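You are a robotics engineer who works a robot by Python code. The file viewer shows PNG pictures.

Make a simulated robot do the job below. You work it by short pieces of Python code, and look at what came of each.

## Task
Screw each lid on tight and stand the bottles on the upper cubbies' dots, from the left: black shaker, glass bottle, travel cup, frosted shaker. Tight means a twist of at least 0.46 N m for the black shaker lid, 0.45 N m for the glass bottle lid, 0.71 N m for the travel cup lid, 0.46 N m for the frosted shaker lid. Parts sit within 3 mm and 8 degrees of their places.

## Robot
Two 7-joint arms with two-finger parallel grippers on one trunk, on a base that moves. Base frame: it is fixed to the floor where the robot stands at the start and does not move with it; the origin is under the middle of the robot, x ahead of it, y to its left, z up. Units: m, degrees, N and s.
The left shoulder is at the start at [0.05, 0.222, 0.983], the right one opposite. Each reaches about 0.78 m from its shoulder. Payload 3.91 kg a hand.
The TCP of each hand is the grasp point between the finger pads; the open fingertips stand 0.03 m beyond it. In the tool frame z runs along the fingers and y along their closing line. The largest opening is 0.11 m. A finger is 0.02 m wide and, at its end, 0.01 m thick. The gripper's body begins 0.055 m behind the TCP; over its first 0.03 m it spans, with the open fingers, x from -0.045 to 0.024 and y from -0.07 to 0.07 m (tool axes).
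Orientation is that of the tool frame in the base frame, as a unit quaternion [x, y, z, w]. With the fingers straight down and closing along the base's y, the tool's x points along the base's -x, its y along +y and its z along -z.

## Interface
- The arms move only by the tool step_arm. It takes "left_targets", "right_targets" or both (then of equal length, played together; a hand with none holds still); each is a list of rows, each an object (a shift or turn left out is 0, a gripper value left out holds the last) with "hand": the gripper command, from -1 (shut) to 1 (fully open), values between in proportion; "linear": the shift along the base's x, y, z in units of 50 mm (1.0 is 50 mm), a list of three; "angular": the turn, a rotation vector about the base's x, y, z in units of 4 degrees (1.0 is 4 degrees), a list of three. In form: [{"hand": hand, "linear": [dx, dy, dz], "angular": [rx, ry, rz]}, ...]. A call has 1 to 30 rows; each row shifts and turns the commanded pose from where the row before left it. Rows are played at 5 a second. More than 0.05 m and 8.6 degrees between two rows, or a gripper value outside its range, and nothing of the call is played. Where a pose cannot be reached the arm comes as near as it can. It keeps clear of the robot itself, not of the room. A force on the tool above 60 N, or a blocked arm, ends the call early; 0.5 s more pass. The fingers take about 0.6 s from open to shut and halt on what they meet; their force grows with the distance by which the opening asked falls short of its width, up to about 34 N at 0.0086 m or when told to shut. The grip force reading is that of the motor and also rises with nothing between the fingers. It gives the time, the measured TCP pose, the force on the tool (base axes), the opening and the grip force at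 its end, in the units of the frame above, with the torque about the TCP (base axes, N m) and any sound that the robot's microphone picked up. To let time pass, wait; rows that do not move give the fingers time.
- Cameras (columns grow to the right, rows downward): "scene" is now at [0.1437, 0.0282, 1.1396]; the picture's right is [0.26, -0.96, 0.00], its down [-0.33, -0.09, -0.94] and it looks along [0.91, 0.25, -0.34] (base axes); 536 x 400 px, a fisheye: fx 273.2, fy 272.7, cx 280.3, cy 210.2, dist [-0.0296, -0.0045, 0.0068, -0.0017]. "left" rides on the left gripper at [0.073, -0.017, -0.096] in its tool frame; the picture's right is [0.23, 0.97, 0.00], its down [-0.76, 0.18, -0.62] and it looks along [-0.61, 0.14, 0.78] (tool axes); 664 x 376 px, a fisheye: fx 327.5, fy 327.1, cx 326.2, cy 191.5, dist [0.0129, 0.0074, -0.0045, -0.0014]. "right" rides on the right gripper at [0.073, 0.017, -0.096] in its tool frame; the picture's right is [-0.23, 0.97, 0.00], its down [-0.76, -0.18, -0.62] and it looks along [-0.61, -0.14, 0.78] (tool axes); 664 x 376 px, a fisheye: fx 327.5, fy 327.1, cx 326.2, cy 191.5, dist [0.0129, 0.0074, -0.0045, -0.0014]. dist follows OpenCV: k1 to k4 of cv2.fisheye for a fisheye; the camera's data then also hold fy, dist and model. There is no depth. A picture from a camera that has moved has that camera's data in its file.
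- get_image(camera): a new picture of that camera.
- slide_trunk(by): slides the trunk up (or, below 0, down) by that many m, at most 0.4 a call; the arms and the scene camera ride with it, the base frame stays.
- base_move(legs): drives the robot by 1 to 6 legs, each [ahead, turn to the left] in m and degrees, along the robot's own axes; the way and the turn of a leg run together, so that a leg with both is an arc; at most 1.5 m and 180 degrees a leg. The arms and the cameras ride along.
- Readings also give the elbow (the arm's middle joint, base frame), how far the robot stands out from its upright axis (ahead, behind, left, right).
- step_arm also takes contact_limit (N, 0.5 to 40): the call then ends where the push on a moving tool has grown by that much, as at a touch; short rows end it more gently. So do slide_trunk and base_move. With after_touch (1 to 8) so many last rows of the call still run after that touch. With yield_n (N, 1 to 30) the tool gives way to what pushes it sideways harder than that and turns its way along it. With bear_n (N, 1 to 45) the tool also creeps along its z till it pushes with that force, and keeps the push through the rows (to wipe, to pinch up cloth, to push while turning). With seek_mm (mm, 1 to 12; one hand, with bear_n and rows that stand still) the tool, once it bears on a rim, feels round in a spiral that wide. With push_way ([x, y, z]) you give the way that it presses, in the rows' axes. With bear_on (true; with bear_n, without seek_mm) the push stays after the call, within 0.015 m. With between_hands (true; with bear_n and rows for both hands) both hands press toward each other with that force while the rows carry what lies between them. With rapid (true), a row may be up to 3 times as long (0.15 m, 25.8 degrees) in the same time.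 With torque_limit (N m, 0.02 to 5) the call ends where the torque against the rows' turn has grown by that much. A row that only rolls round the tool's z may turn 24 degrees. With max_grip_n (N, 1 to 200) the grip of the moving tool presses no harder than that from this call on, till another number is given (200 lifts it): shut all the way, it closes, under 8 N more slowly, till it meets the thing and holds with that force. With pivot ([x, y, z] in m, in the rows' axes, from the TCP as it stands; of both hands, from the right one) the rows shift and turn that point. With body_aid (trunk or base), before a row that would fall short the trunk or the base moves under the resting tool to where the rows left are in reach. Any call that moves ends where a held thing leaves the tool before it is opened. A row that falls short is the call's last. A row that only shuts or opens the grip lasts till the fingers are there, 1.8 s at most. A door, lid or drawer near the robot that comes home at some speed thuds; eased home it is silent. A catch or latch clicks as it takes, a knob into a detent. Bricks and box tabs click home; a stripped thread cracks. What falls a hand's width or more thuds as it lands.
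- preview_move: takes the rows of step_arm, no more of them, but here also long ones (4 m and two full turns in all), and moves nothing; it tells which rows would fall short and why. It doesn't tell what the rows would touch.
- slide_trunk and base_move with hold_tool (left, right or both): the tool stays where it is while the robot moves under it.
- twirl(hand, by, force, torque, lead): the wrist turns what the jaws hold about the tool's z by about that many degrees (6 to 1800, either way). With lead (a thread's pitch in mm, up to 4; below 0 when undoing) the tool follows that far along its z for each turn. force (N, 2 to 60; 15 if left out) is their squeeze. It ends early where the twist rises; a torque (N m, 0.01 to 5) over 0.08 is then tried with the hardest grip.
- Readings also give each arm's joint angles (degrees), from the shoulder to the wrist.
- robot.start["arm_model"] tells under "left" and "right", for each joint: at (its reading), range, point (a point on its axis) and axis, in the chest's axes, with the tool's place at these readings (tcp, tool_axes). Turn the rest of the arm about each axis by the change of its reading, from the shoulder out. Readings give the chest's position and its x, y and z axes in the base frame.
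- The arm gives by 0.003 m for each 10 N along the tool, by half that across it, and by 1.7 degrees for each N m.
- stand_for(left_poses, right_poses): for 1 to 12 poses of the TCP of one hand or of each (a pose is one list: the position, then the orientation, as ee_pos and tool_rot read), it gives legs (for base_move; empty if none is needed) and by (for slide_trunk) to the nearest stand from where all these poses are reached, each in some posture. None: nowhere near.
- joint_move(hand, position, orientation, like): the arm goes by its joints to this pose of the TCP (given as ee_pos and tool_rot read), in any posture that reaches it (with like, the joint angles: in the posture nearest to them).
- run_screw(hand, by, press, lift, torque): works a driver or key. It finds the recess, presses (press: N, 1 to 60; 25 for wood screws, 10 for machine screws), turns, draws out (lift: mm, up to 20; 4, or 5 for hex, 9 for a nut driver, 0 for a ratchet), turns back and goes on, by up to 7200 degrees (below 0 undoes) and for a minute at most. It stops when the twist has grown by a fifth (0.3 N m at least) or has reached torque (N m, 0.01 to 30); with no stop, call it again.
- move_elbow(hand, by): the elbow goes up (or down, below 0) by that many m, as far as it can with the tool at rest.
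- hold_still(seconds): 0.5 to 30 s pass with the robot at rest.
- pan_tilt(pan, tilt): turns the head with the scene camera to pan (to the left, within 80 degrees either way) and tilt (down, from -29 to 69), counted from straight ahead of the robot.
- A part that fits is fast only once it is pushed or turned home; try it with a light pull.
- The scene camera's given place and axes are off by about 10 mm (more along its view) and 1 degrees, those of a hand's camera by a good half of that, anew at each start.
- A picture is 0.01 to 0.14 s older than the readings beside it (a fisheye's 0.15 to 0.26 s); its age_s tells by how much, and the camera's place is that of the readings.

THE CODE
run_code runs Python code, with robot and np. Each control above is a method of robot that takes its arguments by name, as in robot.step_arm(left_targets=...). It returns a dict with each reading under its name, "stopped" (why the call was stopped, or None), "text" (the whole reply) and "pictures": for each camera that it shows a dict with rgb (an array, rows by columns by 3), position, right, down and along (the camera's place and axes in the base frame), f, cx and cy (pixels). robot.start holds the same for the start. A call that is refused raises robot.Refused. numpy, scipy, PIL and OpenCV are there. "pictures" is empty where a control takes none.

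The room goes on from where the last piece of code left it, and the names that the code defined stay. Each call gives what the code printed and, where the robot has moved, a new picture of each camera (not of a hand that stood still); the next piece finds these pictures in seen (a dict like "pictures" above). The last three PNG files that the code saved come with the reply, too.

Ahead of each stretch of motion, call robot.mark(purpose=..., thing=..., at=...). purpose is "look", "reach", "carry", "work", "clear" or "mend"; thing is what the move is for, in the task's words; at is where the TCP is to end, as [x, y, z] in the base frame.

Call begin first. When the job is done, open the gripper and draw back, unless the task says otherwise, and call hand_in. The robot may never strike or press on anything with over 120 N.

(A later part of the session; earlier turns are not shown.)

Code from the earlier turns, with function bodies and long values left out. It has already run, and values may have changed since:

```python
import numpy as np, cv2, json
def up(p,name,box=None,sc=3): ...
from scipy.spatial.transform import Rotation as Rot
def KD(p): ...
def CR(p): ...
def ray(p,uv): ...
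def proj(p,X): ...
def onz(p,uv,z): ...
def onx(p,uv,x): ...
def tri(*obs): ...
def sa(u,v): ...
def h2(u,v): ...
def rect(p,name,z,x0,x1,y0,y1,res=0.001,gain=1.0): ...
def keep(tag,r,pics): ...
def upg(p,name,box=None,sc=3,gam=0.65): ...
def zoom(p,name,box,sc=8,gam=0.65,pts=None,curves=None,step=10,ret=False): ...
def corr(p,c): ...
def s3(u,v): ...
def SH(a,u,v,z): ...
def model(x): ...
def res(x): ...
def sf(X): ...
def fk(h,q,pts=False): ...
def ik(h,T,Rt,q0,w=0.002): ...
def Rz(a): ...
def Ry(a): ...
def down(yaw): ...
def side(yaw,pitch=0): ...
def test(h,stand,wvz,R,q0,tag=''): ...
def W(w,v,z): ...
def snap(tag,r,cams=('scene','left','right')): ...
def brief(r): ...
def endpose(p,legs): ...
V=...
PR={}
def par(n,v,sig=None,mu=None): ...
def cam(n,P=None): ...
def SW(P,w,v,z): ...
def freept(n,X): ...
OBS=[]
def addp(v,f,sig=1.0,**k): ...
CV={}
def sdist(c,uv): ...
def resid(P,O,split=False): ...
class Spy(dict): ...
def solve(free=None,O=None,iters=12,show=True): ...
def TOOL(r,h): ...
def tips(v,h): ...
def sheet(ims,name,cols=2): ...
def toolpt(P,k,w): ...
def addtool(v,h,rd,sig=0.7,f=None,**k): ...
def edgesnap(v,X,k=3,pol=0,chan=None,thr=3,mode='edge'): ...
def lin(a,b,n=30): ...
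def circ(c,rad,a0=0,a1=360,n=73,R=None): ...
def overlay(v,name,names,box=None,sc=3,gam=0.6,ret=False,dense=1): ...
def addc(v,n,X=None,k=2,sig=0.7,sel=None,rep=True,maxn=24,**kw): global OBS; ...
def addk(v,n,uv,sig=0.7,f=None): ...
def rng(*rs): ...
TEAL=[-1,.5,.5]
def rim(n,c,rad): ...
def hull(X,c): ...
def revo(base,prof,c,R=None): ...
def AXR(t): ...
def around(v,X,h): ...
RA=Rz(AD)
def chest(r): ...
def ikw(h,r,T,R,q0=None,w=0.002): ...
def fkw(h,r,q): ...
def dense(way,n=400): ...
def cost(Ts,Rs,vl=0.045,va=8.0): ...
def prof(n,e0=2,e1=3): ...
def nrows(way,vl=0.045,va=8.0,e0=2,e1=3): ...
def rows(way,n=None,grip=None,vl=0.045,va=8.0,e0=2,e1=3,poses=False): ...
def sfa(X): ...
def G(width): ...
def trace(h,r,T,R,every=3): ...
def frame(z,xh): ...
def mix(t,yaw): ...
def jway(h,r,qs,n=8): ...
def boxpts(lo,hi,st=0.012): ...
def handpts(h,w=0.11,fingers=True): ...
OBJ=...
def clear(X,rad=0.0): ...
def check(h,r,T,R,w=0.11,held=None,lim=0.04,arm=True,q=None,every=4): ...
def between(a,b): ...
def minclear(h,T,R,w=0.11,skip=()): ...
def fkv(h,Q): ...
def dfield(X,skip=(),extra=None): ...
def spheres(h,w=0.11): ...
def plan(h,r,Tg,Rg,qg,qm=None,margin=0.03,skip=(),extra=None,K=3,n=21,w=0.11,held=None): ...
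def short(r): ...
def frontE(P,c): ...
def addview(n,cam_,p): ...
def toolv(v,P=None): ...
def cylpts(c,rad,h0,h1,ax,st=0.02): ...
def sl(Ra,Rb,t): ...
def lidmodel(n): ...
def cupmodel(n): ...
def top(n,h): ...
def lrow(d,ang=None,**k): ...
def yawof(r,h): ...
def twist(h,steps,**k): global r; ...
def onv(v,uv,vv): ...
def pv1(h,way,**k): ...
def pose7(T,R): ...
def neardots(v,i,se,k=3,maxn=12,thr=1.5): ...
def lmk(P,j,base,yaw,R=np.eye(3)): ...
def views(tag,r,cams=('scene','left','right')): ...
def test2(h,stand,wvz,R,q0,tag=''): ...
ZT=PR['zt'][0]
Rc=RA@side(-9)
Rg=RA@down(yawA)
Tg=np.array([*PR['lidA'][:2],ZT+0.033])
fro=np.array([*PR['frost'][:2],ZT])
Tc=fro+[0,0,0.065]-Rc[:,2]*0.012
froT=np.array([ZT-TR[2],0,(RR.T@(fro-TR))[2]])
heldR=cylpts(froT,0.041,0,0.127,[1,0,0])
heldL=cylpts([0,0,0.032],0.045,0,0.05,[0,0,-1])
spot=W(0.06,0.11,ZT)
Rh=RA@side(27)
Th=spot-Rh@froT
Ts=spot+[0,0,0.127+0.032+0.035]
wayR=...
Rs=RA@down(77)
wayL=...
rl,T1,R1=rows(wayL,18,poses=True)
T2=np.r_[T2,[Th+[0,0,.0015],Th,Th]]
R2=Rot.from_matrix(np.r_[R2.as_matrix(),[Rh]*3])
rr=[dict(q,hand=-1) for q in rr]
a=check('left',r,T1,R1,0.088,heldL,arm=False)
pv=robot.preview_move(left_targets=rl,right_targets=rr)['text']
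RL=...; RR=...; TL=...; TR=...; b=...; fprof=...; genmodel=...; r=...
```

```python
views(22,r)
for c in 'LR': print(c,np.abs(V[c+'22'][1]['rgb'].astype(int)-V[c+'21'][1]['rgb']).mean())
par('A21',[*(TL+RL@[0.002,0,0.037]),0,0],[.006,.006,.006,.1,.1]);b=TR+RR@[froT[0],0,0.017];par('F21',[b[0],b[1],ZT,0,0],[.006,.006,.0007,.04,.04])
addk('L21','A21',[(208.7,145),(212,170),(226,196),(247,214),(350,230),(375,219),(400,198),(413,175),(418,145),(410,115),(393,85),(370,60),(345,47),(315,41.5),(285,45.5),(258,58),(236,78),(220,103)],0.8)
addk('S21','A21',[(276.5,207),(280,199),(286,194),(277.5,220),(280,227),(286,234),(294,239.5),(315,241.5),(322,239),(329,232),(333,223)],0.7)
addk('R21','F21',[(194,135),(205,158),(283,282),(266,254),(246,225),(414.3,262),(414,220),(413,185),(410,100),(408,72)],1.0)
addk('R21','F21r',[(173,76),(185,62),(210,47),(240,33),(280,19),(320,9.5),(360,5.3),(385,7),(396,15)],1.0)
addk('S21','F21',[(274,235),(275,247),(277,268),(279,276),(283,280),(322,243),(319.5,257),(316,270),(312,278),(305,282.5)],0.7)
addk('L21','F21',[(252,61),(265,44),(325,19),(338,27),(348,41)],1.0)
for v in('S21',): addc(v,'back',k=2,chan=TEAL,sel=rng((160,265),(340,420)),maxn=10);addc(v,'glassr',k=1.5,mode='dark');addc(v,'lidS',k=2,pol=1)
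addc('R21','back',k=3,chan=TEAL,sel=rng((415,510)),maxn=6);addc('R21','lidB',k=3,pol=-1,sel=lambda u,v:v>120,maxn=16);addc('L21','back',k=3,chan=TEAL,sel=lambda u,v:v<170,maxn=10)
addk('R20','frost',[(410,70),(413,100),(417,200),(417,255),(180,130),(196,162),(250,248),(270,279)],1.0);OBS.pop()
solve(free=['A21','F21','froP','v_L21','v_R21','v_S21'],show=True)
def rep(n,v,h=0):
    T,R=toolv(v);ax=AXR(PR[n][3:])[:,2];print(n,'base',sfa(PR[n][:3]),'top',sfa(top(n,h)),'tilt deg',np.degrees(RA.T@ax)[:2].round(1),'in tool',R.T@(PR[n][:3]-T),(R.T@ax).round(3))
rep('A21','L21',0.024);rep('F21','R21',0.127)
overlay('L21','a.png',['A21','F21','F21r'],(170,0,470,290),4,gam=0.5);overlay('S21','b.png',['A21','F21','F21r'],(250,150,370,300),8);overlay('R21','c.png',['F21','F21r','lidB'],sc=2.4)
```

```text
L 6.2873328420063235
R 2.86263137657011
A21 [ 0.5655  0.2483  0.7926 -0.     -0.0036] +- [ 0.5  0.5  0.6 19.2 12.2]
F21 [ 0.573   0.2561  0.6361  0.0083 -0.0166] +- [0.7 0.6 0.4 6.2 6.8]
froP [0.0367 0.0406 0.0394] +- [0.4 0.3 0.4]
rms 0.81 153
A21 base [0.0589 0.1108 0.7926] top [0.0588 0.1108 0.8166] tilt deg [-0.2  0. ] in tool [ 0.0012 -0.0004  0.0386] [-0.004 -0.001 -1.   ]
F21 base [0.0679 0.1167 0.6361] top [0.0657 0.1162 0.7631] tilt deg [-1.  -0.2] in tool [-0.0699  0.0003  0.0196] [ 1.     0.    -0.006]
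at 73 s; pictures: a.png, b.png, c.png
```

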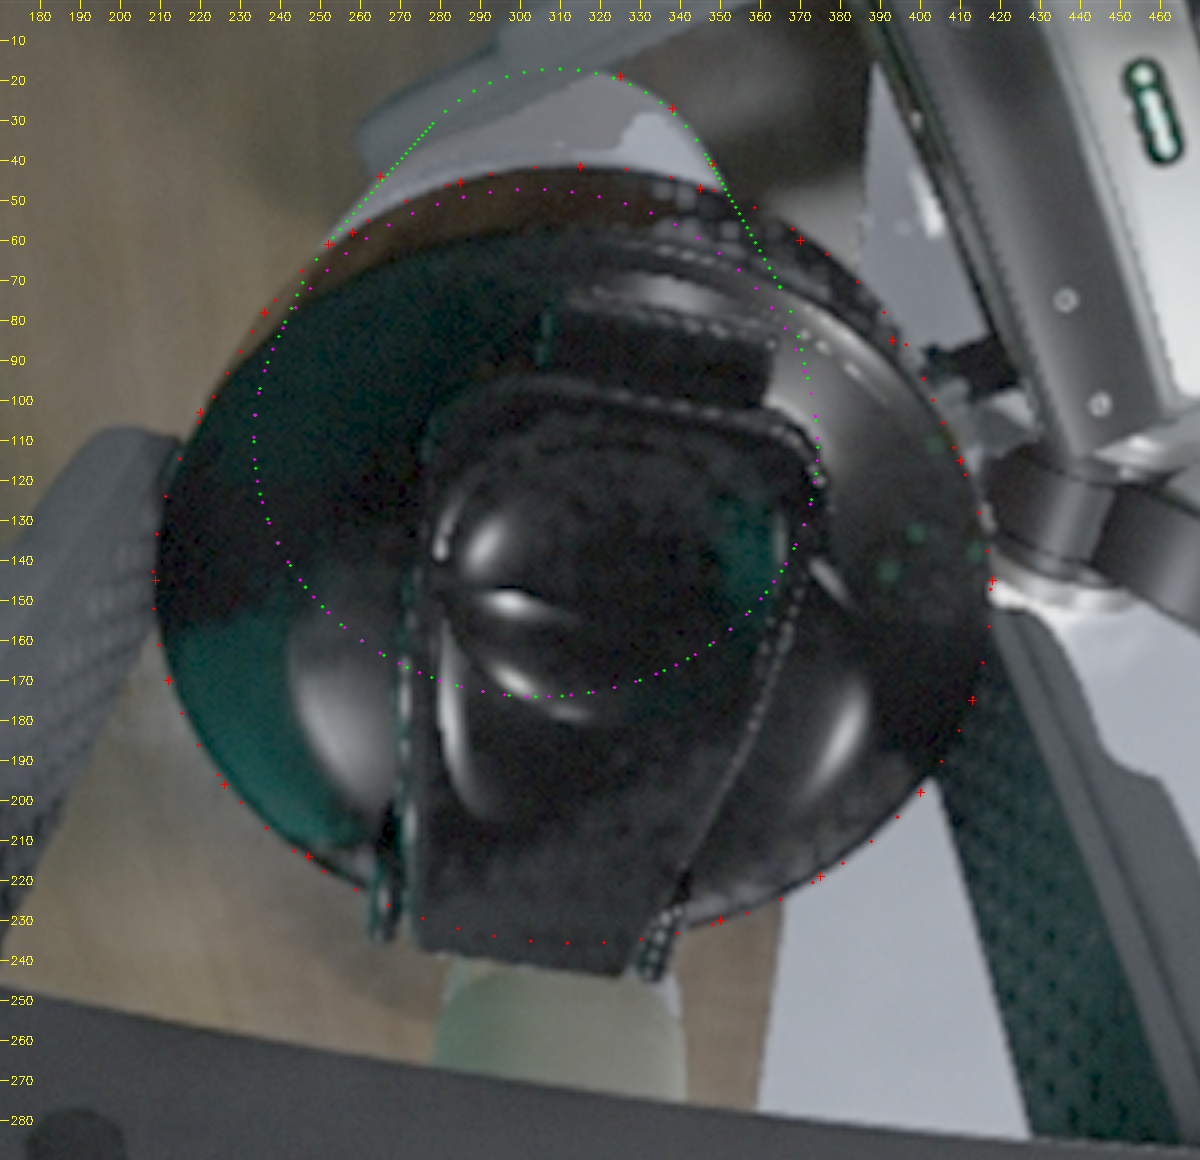

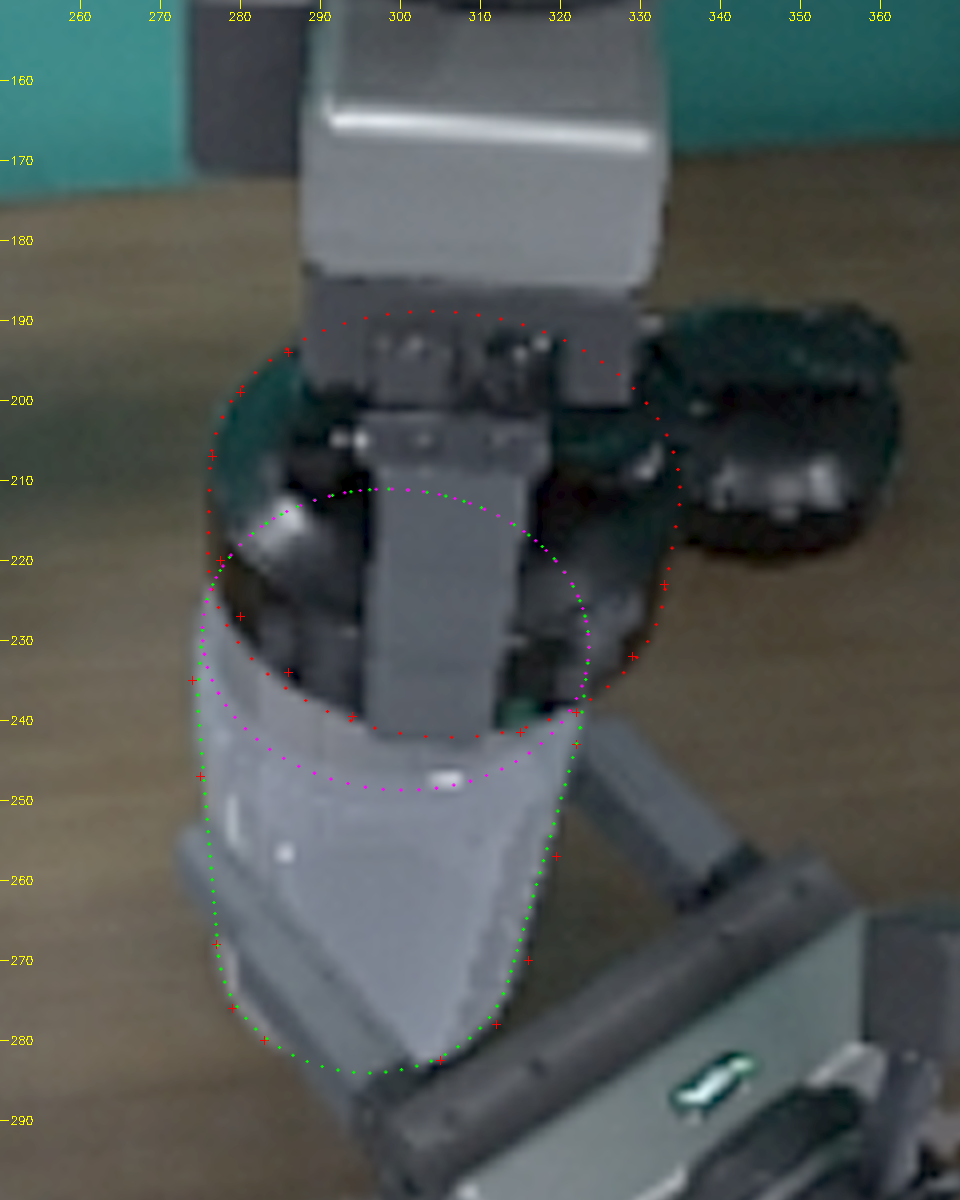

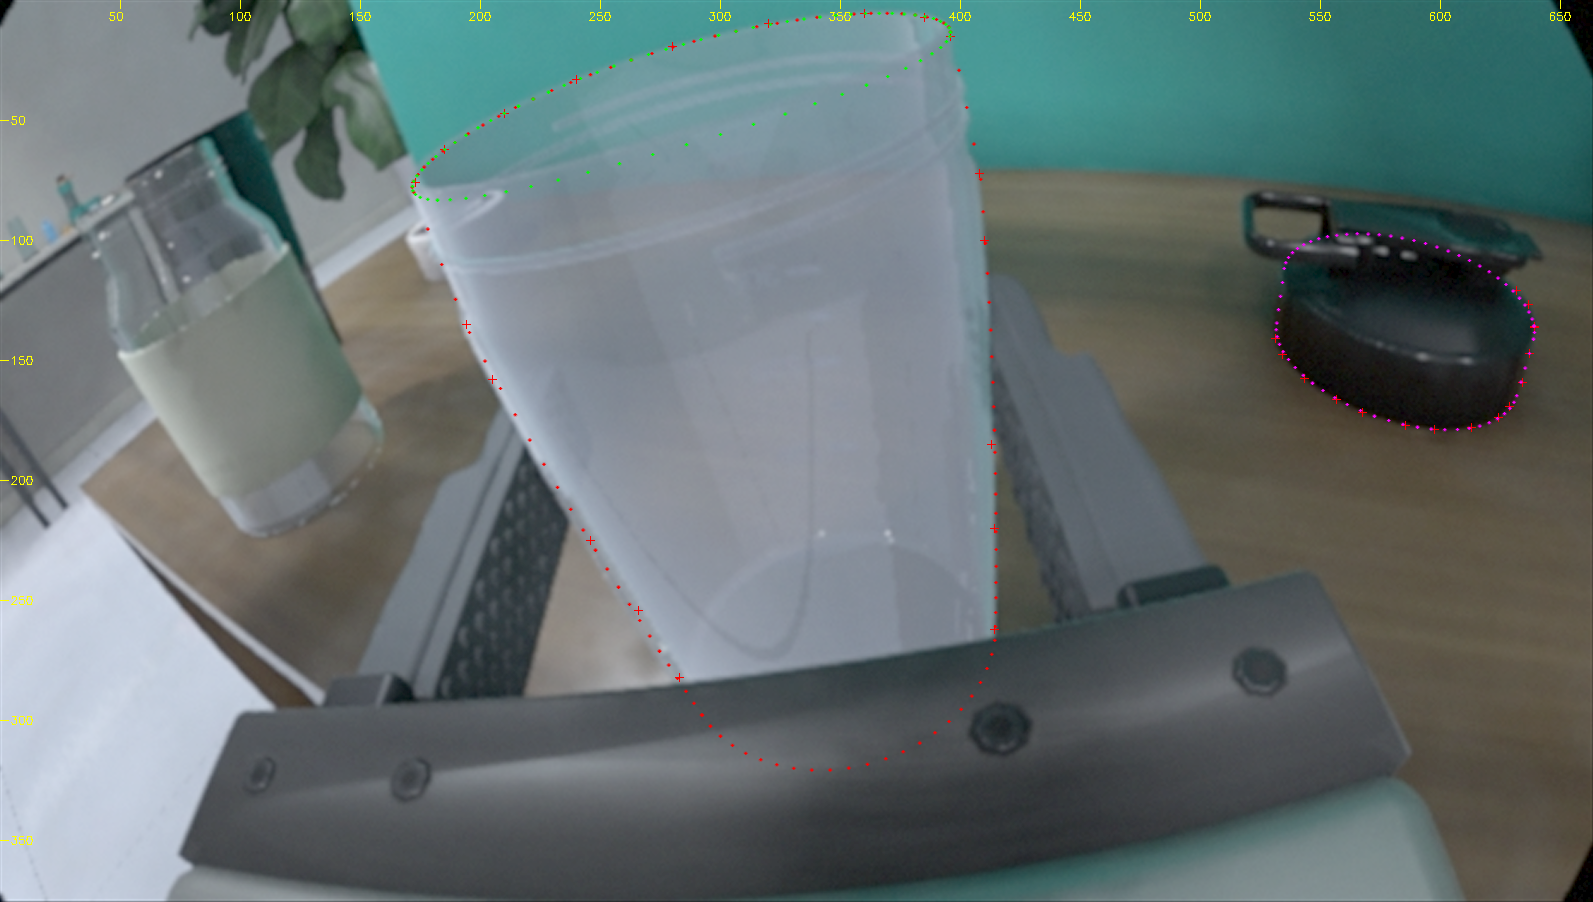

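```python
g=robot.get_image(camera='left');print(g['text'],g['taken']);Ln=g['pictures']['left'];Rn=robot.get_image(camera='right')['pictures']['right']
sheet([zoom(p,None,(190,20,440,270),2.2,0.5,ret=True) for p in(V['L20'][1],V['L21'][1],V['L22'][1],Ln)]+[zoom(p,None,(140,0,440,300),1.83,0.7,ret=True) for p in(V['R20'][1],V['R21'][1],V['R22'][1],Rn)],'a.png',4)
```

```text
taken
at 73 s; pictures: none, as the robot has not moved
```

View /workdir/runs/start0/a.png

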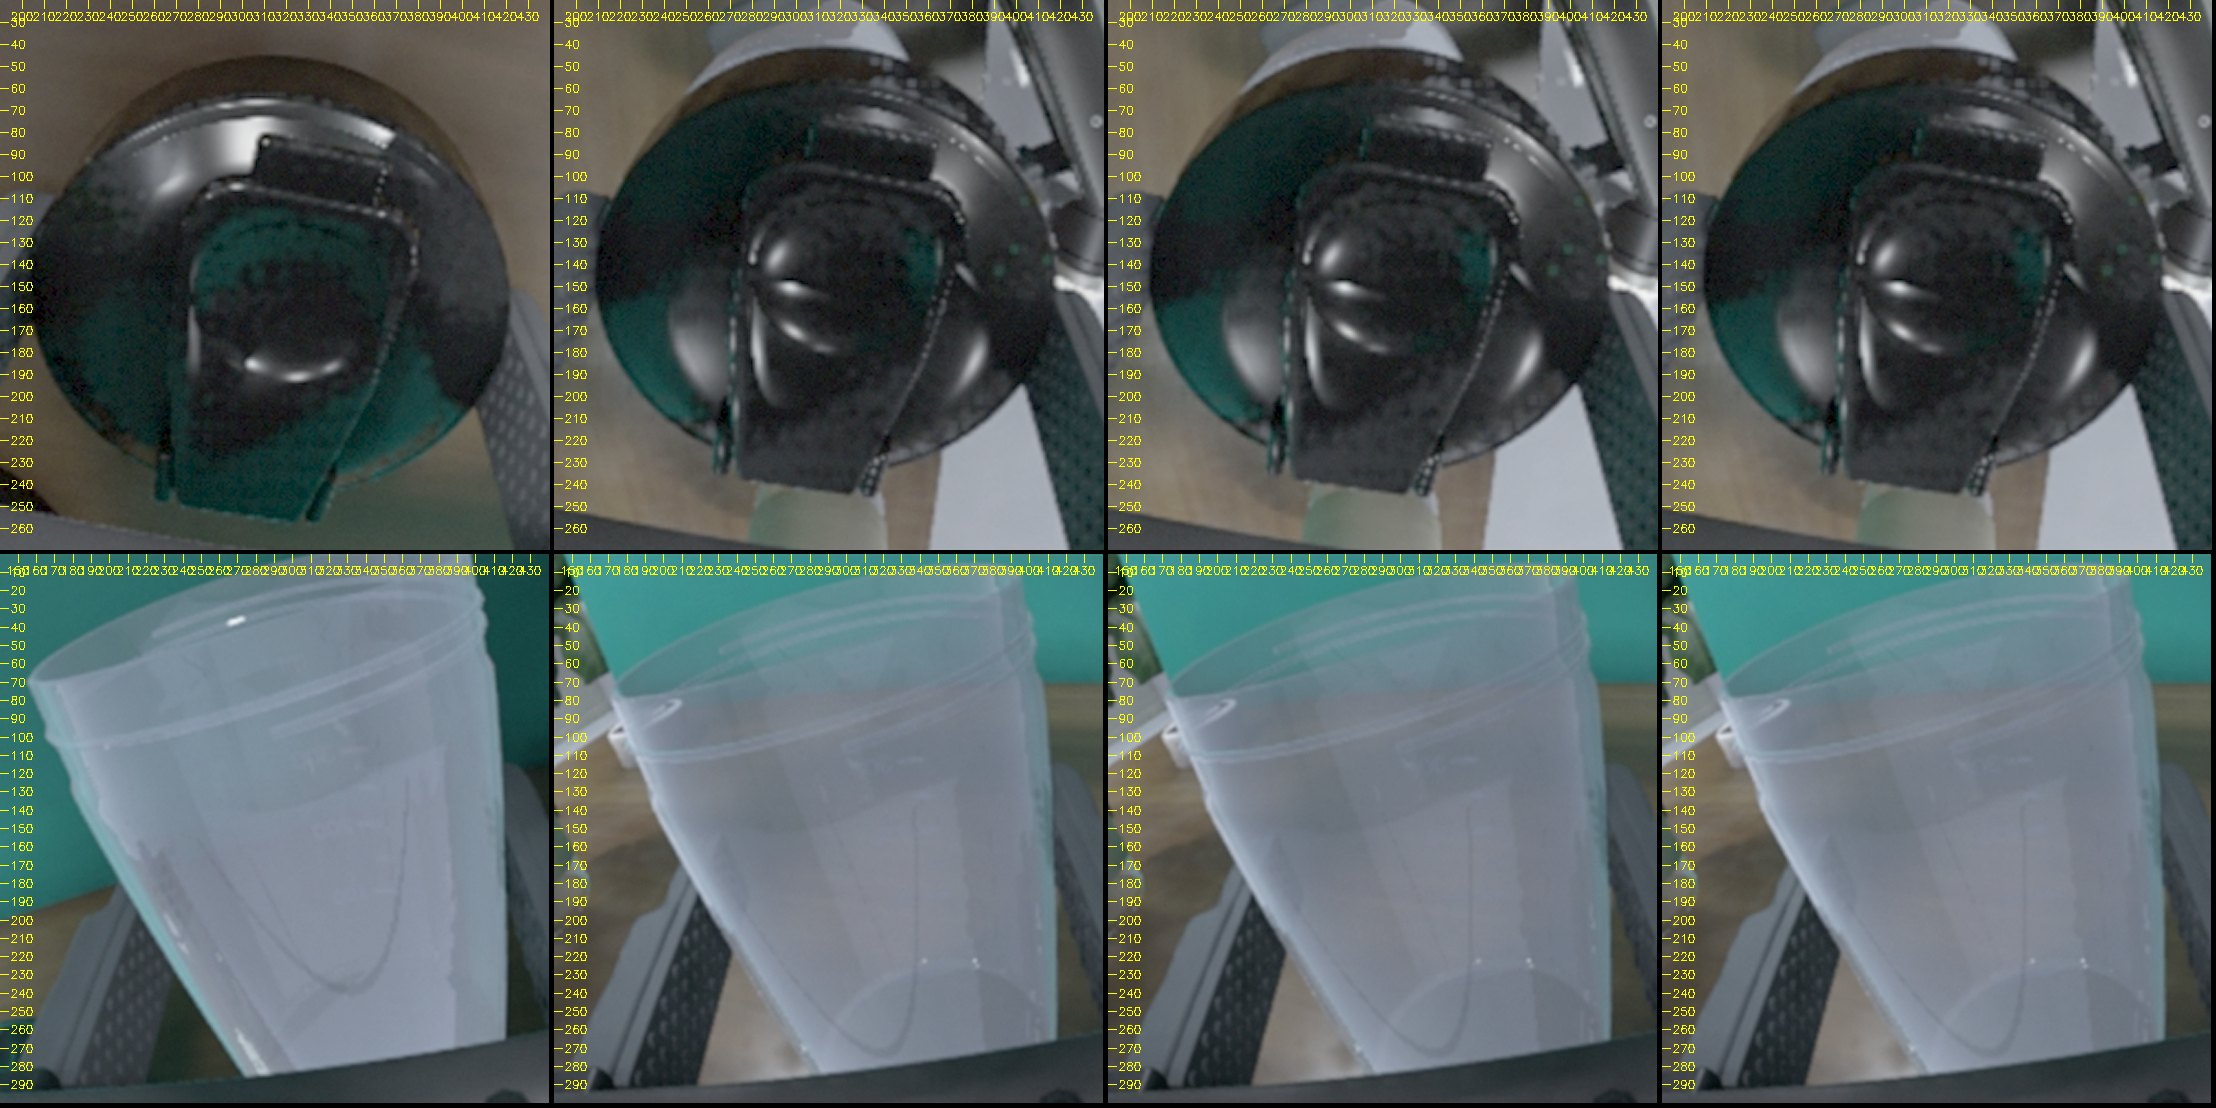

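```python
d=W(0.066,0.1163,0.7691)-PR['A21'][:3];print(RA.T@d)
robot.mark(purpose='carry',thing='frosted shaker lid',at=list(W(0.066,0.1163,0.785)))
r=robot.step_arm(left_targets=[lrow(d*[.5,.5,.25]),lrow(d*[.4,.4,.45]),lrow(d*[.1,.1,.3])],right_targets=[lrow([0,0,0.0007]),lrow([0,0,0.0007]),{}]);short(r);views(23,r)
TL,RL=toolv('L23');T0,R0m=toolv('L21');Ain=R0m.T@(PR['A21'][:3]-T0)
par('A23',[*(TL+RL@Ain),0,0],[.003,.003,.002,.02,.02]);genmodel('A23',lambda P:[(0.0005,P['lidA'][2]),(P['lidA'][3],P['lidA'][4])])
par('F23',[*W(0.0665,0.1165,ZT),0,0],[.003,.003,.0005,.01,.01]);genmodel('F23',fprof)
CV['F23r']=lambda P,c:circ(P['F23'][:3]+AXR(P['F23'][3:])[:,2]*P['frost'][2],P['froP'][2],R=AXR(P['F23'][3:]))
overlay('L23','a.png',['A23','F23'],(170,0,470,290),4,gam=0.5);overlay('S23','b.png',['A23','F23','F23r'],(250,150,370,300),8);overlay('R23','c.png',['F23','F23r','A23'],(100,0,500,300),4)
```

```text
[ 0.0071  0.0055 -0.0235]
t 74.1 stopped: None
left [0.0658 0.1138 0.8085] z [-0.001  0.002 -1.   ] x [-0.226 -0.974 -0.001] w 0.0879 g 33.3 F [0.4, 0.6, -0.3] M [0.03, 0.04, -0.03] 
   q [100.4, 8.7, -99.2, 90.5, 100.4, -82.6, 164.2] elb [0.035 0.4   1.033]
right [0.0486 0.1075 0.7044] z [0.891 0.453 0.012] x [-0.012 -0.003  1.   ] w 0.0748 g 33.6 F [1.5, 0.7, 5.8] M [0.01, -0.12, -0.01] 
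   q [48.4, 42.2, -107.1, 115.8, -66.3, -58.1, -64.0] elb [-0.166 -0.236  0.823]
  >> left joints allow a turn about the tool's z of: [330.0, -10.0]
  >> right joints allow a turn about the tool's z of: [360.0, -120.0]
at 74 s; pictures: scene, left, a.png, b.png, c.png
```

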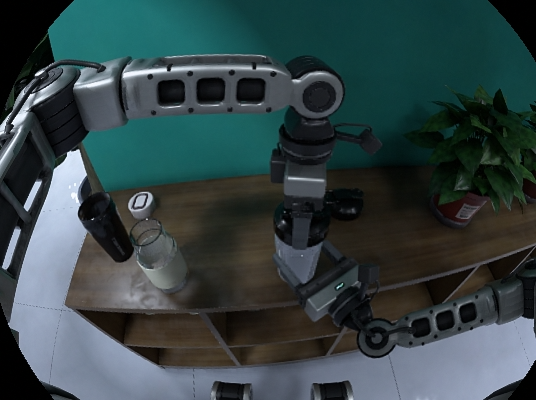

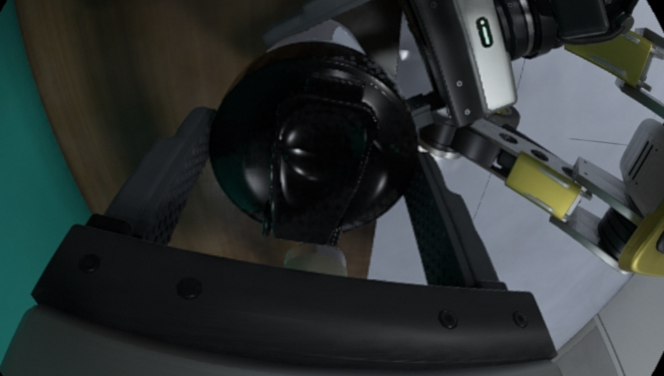

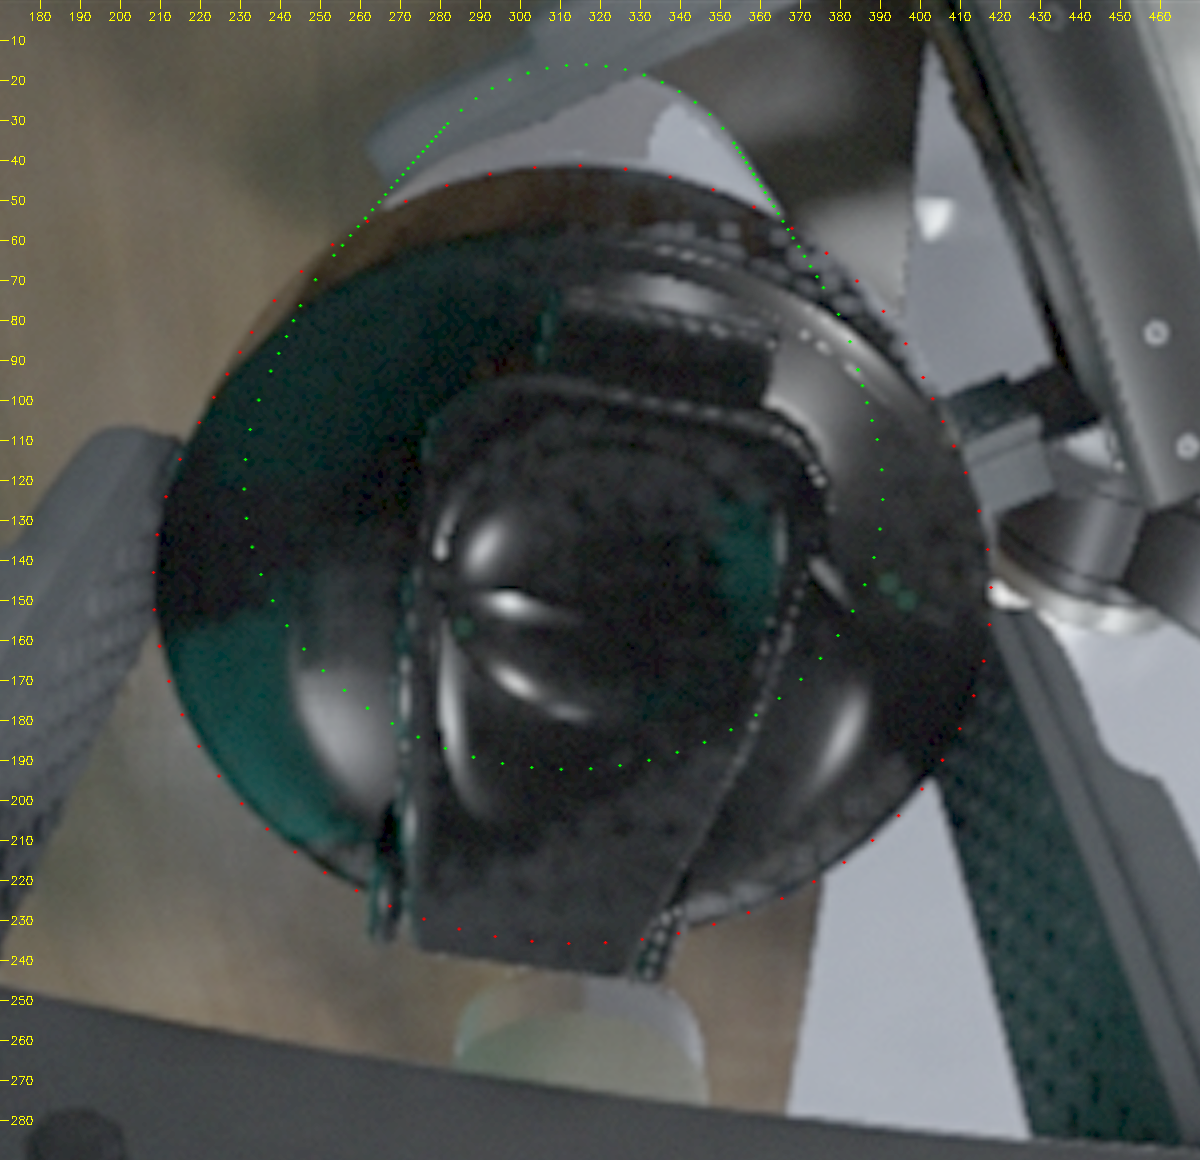

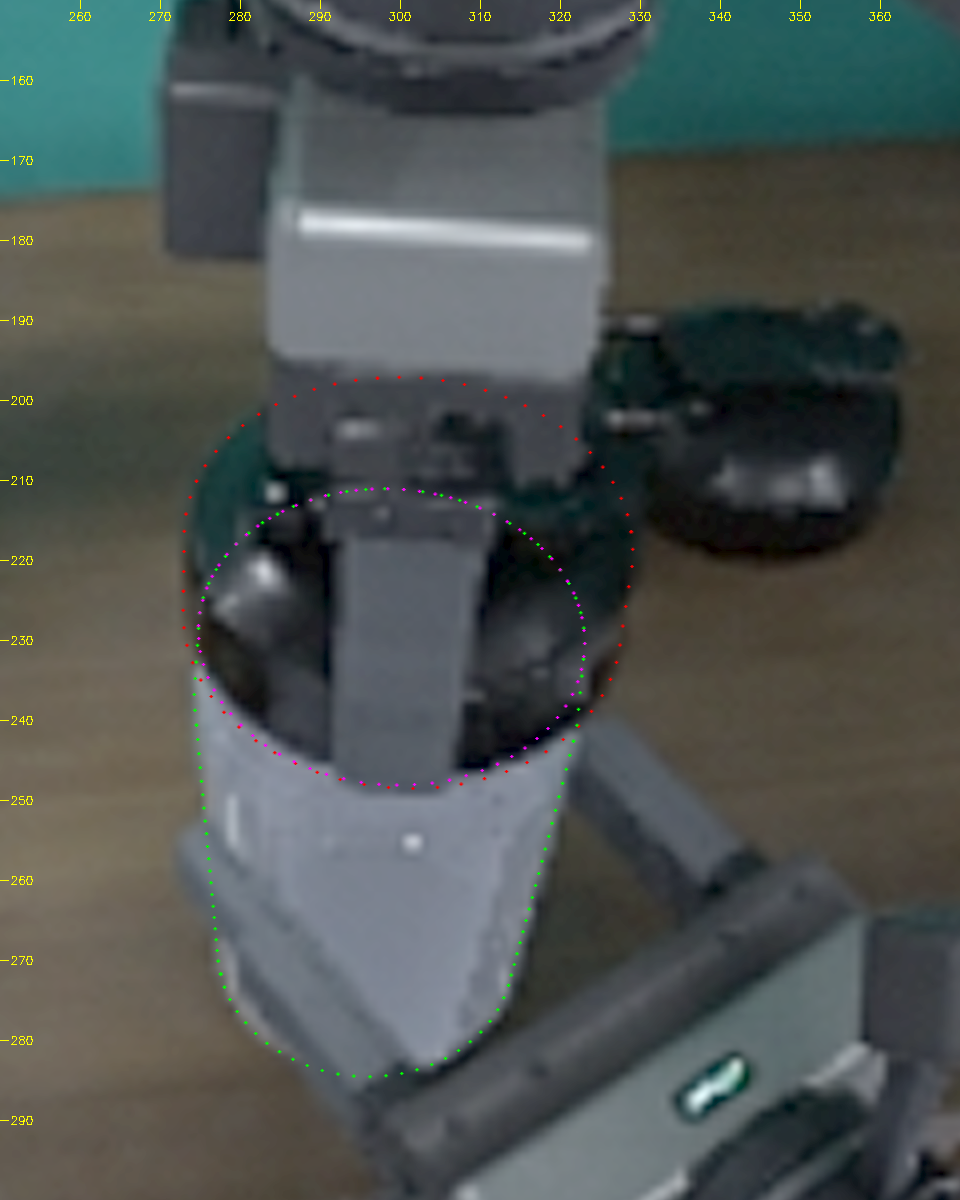

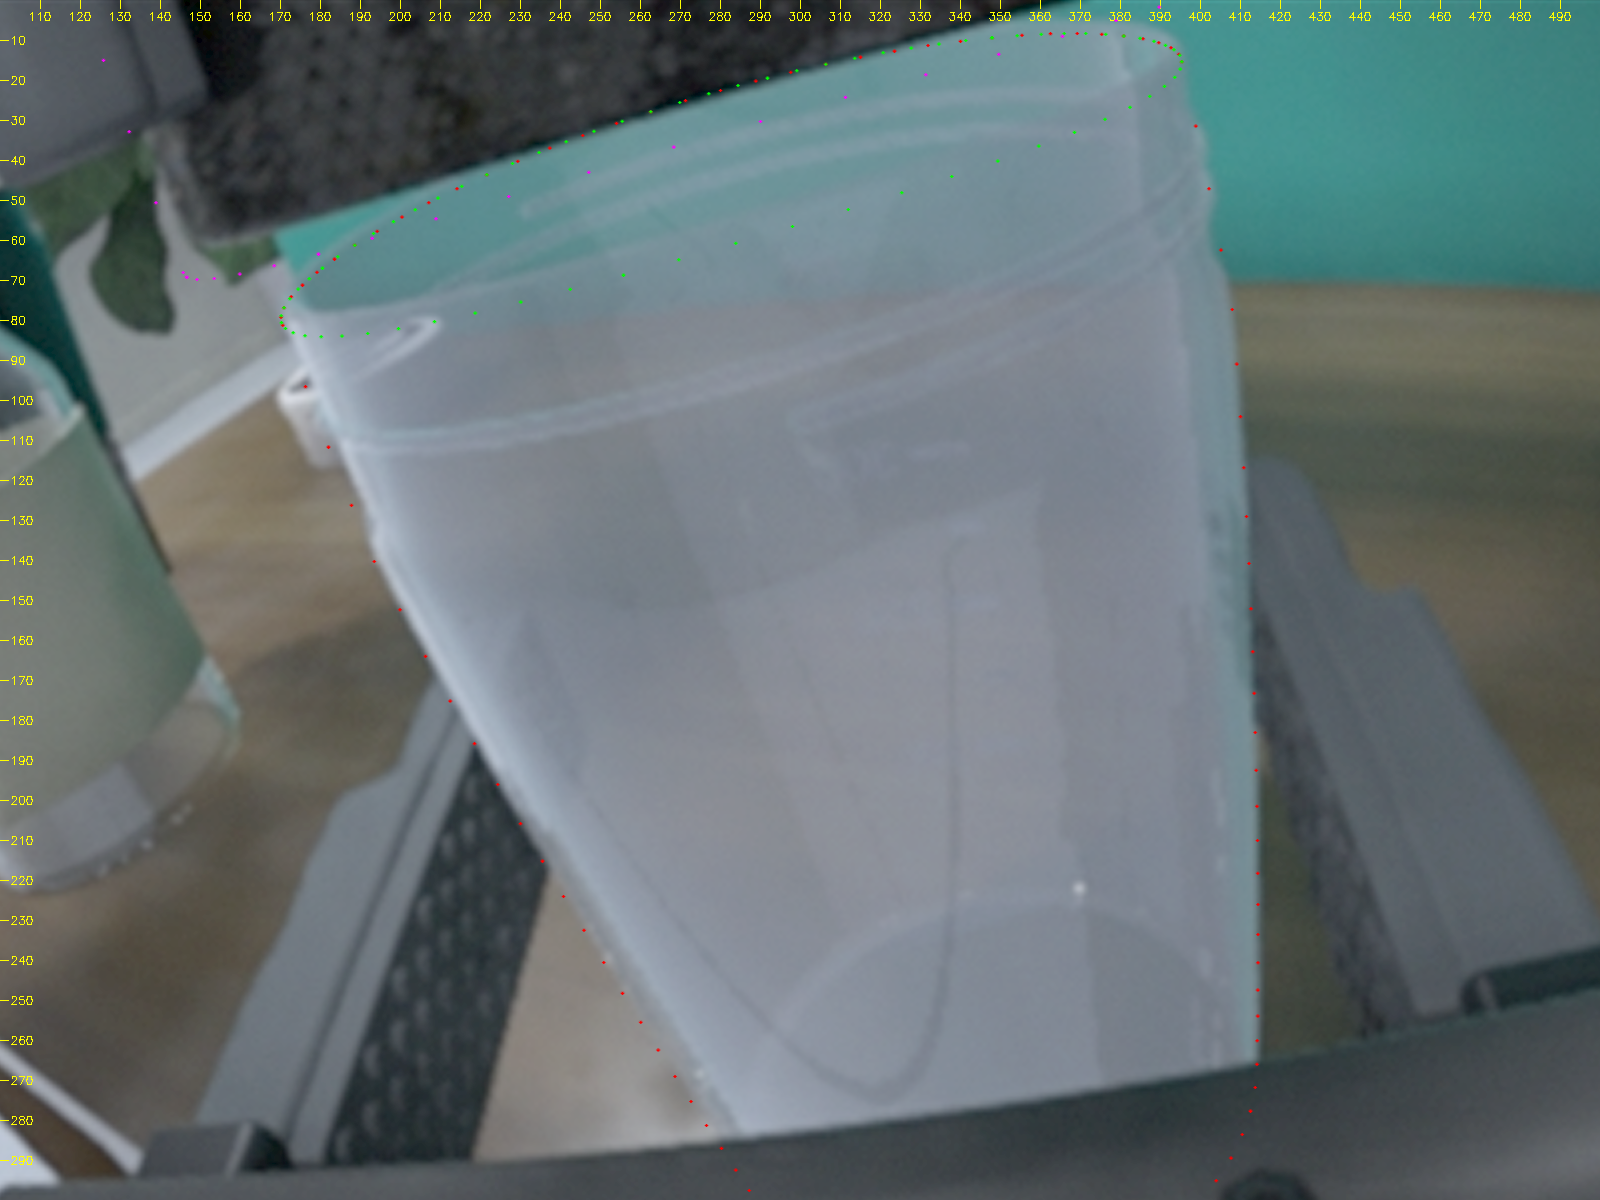

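```python
addk('L23','A23',[(208.7,145),(212,170),(226,196),(247,214),(350,230),(375,219),(400,198),(413,175),(418,145),(410,115),(393,85),(370,60),(345,47),(315,41.5),(285,45.5),(258,58),(236,78),(220,103)],0.8)
addk('R23','A23',[(140,35),(145,48),(150,59),(160,60.5),(180,55),(220,42.5),(260,30),(300,17.5),(340,6)],1.5)
addk('R23','F23',[(194,135),(205,158),(283,282),(266,254),(246,225),(414.3,262),(414,220),(413,185),(410,100),(408,72)],1.0)
addk('R23','F23r',[(172.5,76),(185,62),(205,50),(360,5.3),(385,7),(396,15),(180,78.5),(200,77)],1.0)
for it in range(2):
    addc('S23','A23',k=2,pol=-1,sel=lambda u,v:((u<283)|(u>310)&(v>222)|((v>235)&(u<290))),maxn=24)
    addc('S23','F23',k=2,pol=1,sel=lambda u,v:((u<280)&(v>236)&(v<251))|((u>305)&(v>252)&(v<282))|((v>268)&(u<283)),maxn=20)
    addc('L23','F23',k=2,pol=1,sel=lambda u,v:(v<52)&((u>330)|(u<273)&(v>44)),maxn=12)
    addc('S23','lidB',k=2,pol=-1,sel=lambda u,v:(v>206)&(u>333));addc('S23','glassr',k=1.5,mode='dark');addc('R23','lidB',k=3,pol=-1,sel=lambda u,v:v>120,maxn=16)
    solve(free=['A23','F23','froP','lidA','v_L23','v_R23','v_S23'],show=bool(it))
rep('A23','L23',0.024);rep('F23','R23',0.127)
d=top('F23',0.127)-PR['A23'][:3];print(RA.T@d)
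overlay('S23','b.png',['A23','F23','F23r'],(250,150,370,300),8);overlay('R23','c.png',['F23','F23r','A23'],(100,0,500,300),4)
```

```text
rms 0.62 575
lidA [0.6274 0.2107 0.0439 0.0237 0.0434] +- [0.1 0.1 0.1 0.2 0.1]
froP [0.0365 0.0406 0.0393] +- [0.2 0.1 0.2]
A23 [ 0.5711  0.2528  0.7706 -0.0137  0.0016] +- [0.4 0.3 0.4 7.8 8.3]
F23 [0.5717 0.2552 0.6362 0.0002 0.0016] +- [0.5 0.4 0.3 3.8 3.6]
rms 0.64 574
A23 base [0.0654 0.1139 0.7706] top [0.0655 0.1142 0.7946] tilt deg [0.3 0.7] in tool [ 0.0014 -0.0005  0.0383] [-0.014 -0.001 -1.   ]
F23 base [0.0665 0.1161 0.6362] top [0.0667 0.116  0.7632] tilt deg [ 0.1 -0. ] in tool [-0.0697 -0.0002  0.0179] [1.    0.005 0.013]
[ 0.0013  0.0021 -0.0074]
at 74 s; pictures: b.png, c.png
```

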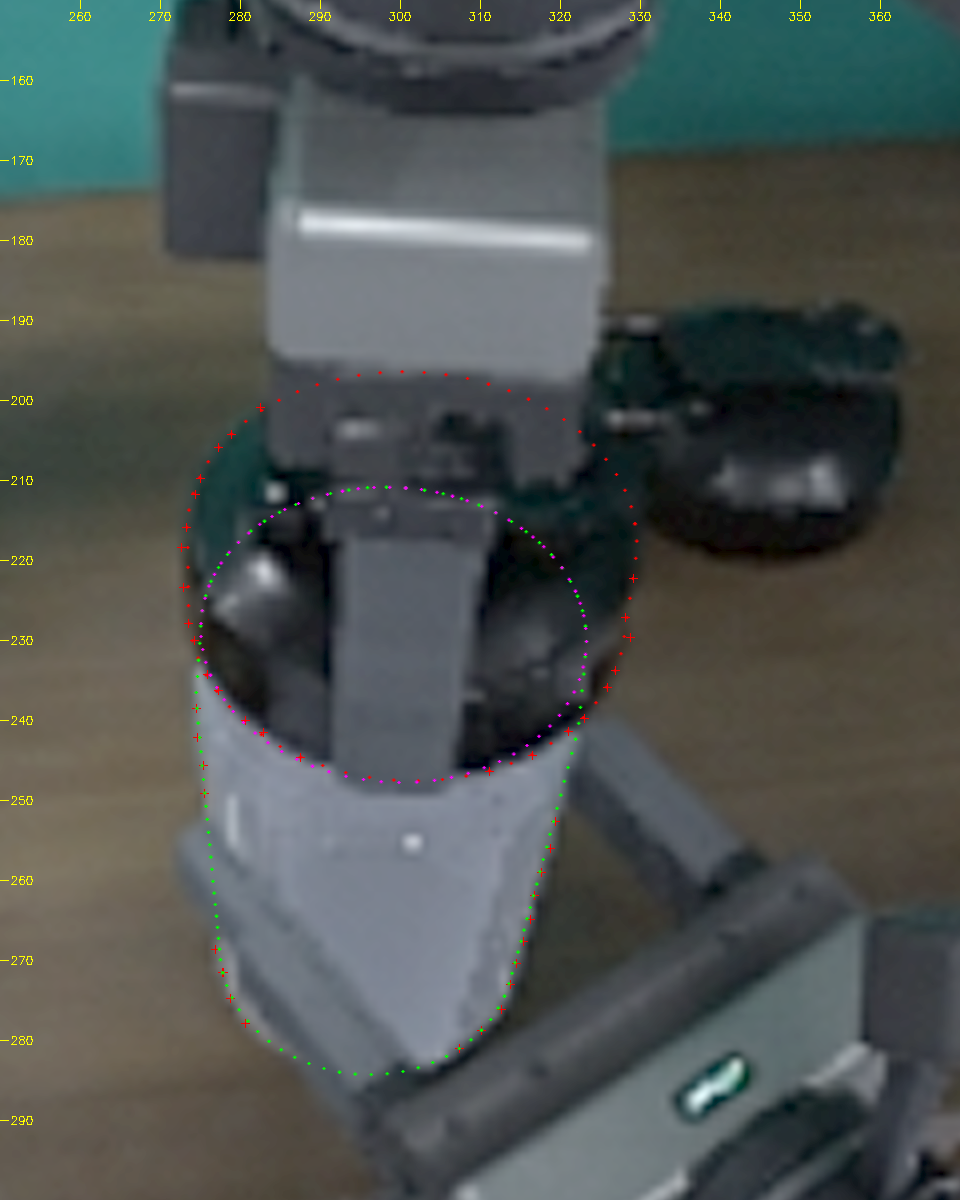

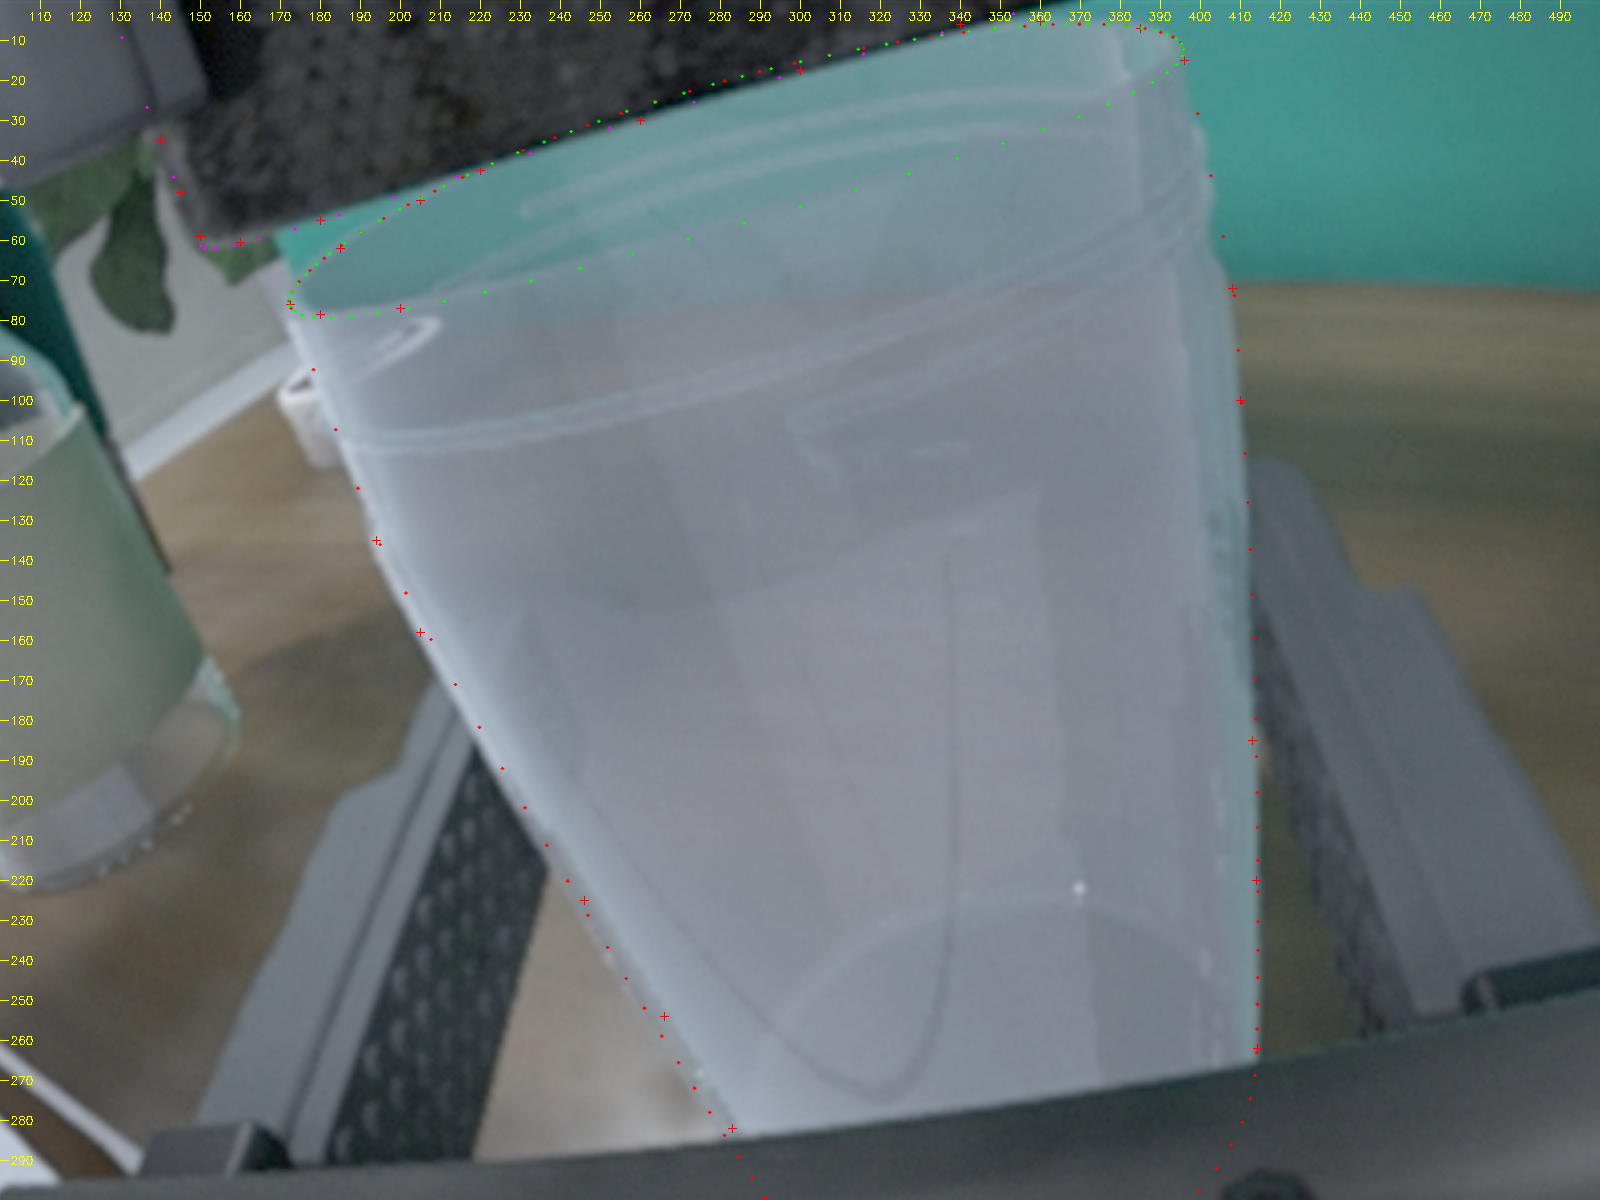

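```python
d=RA@[0.0011,0.0017,0]
r=robot.step_arm(left_targets=[lrow(d+[0,0,-0.002])]+[lrow([0,0,-0.003])]*9,contact_limit=3);short(r);views(24,r)
print('lid bottom below rim',0.7632-(r['left_ee_pos'][2]-0.038))
overlay('R24','c.png',[],(100,0,500,300),4);overlay('S24','b.png',[],(250,150,370,300),8)
```

```text
t 76.6 stopped: stopped in row 10 (left hand): the force on the tool changed by as much as was asked; the commanded pose now lies on the row's line, as far along as the tool got
left [0.0689 0.1162 0.7855] z [-0.001  0.002 -1.   ] x [-0.226 -0.974 -0.001] w 0.0879 g 33.9 F [0.0, 0.4, -0.4] M [-0.05, 0.02, -0.03] 
   q [98.3, 8.8, -101.5, 90.8, 98.2, -79.9, 164.5] elb [0.036 0.4   1.022]
right [0.0498 0.107  0.7043] z [0.891 0.453 0.012] x [-0.012 -0.003  1.   ] w 0.0748 g 34.3 F [0.8, -1.0, 0.9] M [0.03, -0.01, -0.01] 
   q [48.1, 42.0, -107.1, 115.4, -66.6, -58.2, -63.7] elb [-0.167 -0.237  0.824]
  >> left joints allow a turn about the tool's z of: [330.0, -10.0]
  >> stopped in row 10 (left hand): the force on the tool changed by as much as was asked; the commanded pose now lies on the row's line, as far along as the tool got
lid bottom below rim 0.015700000000000047
at 77 s; pictures: scene, left, c.png, b.png
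```

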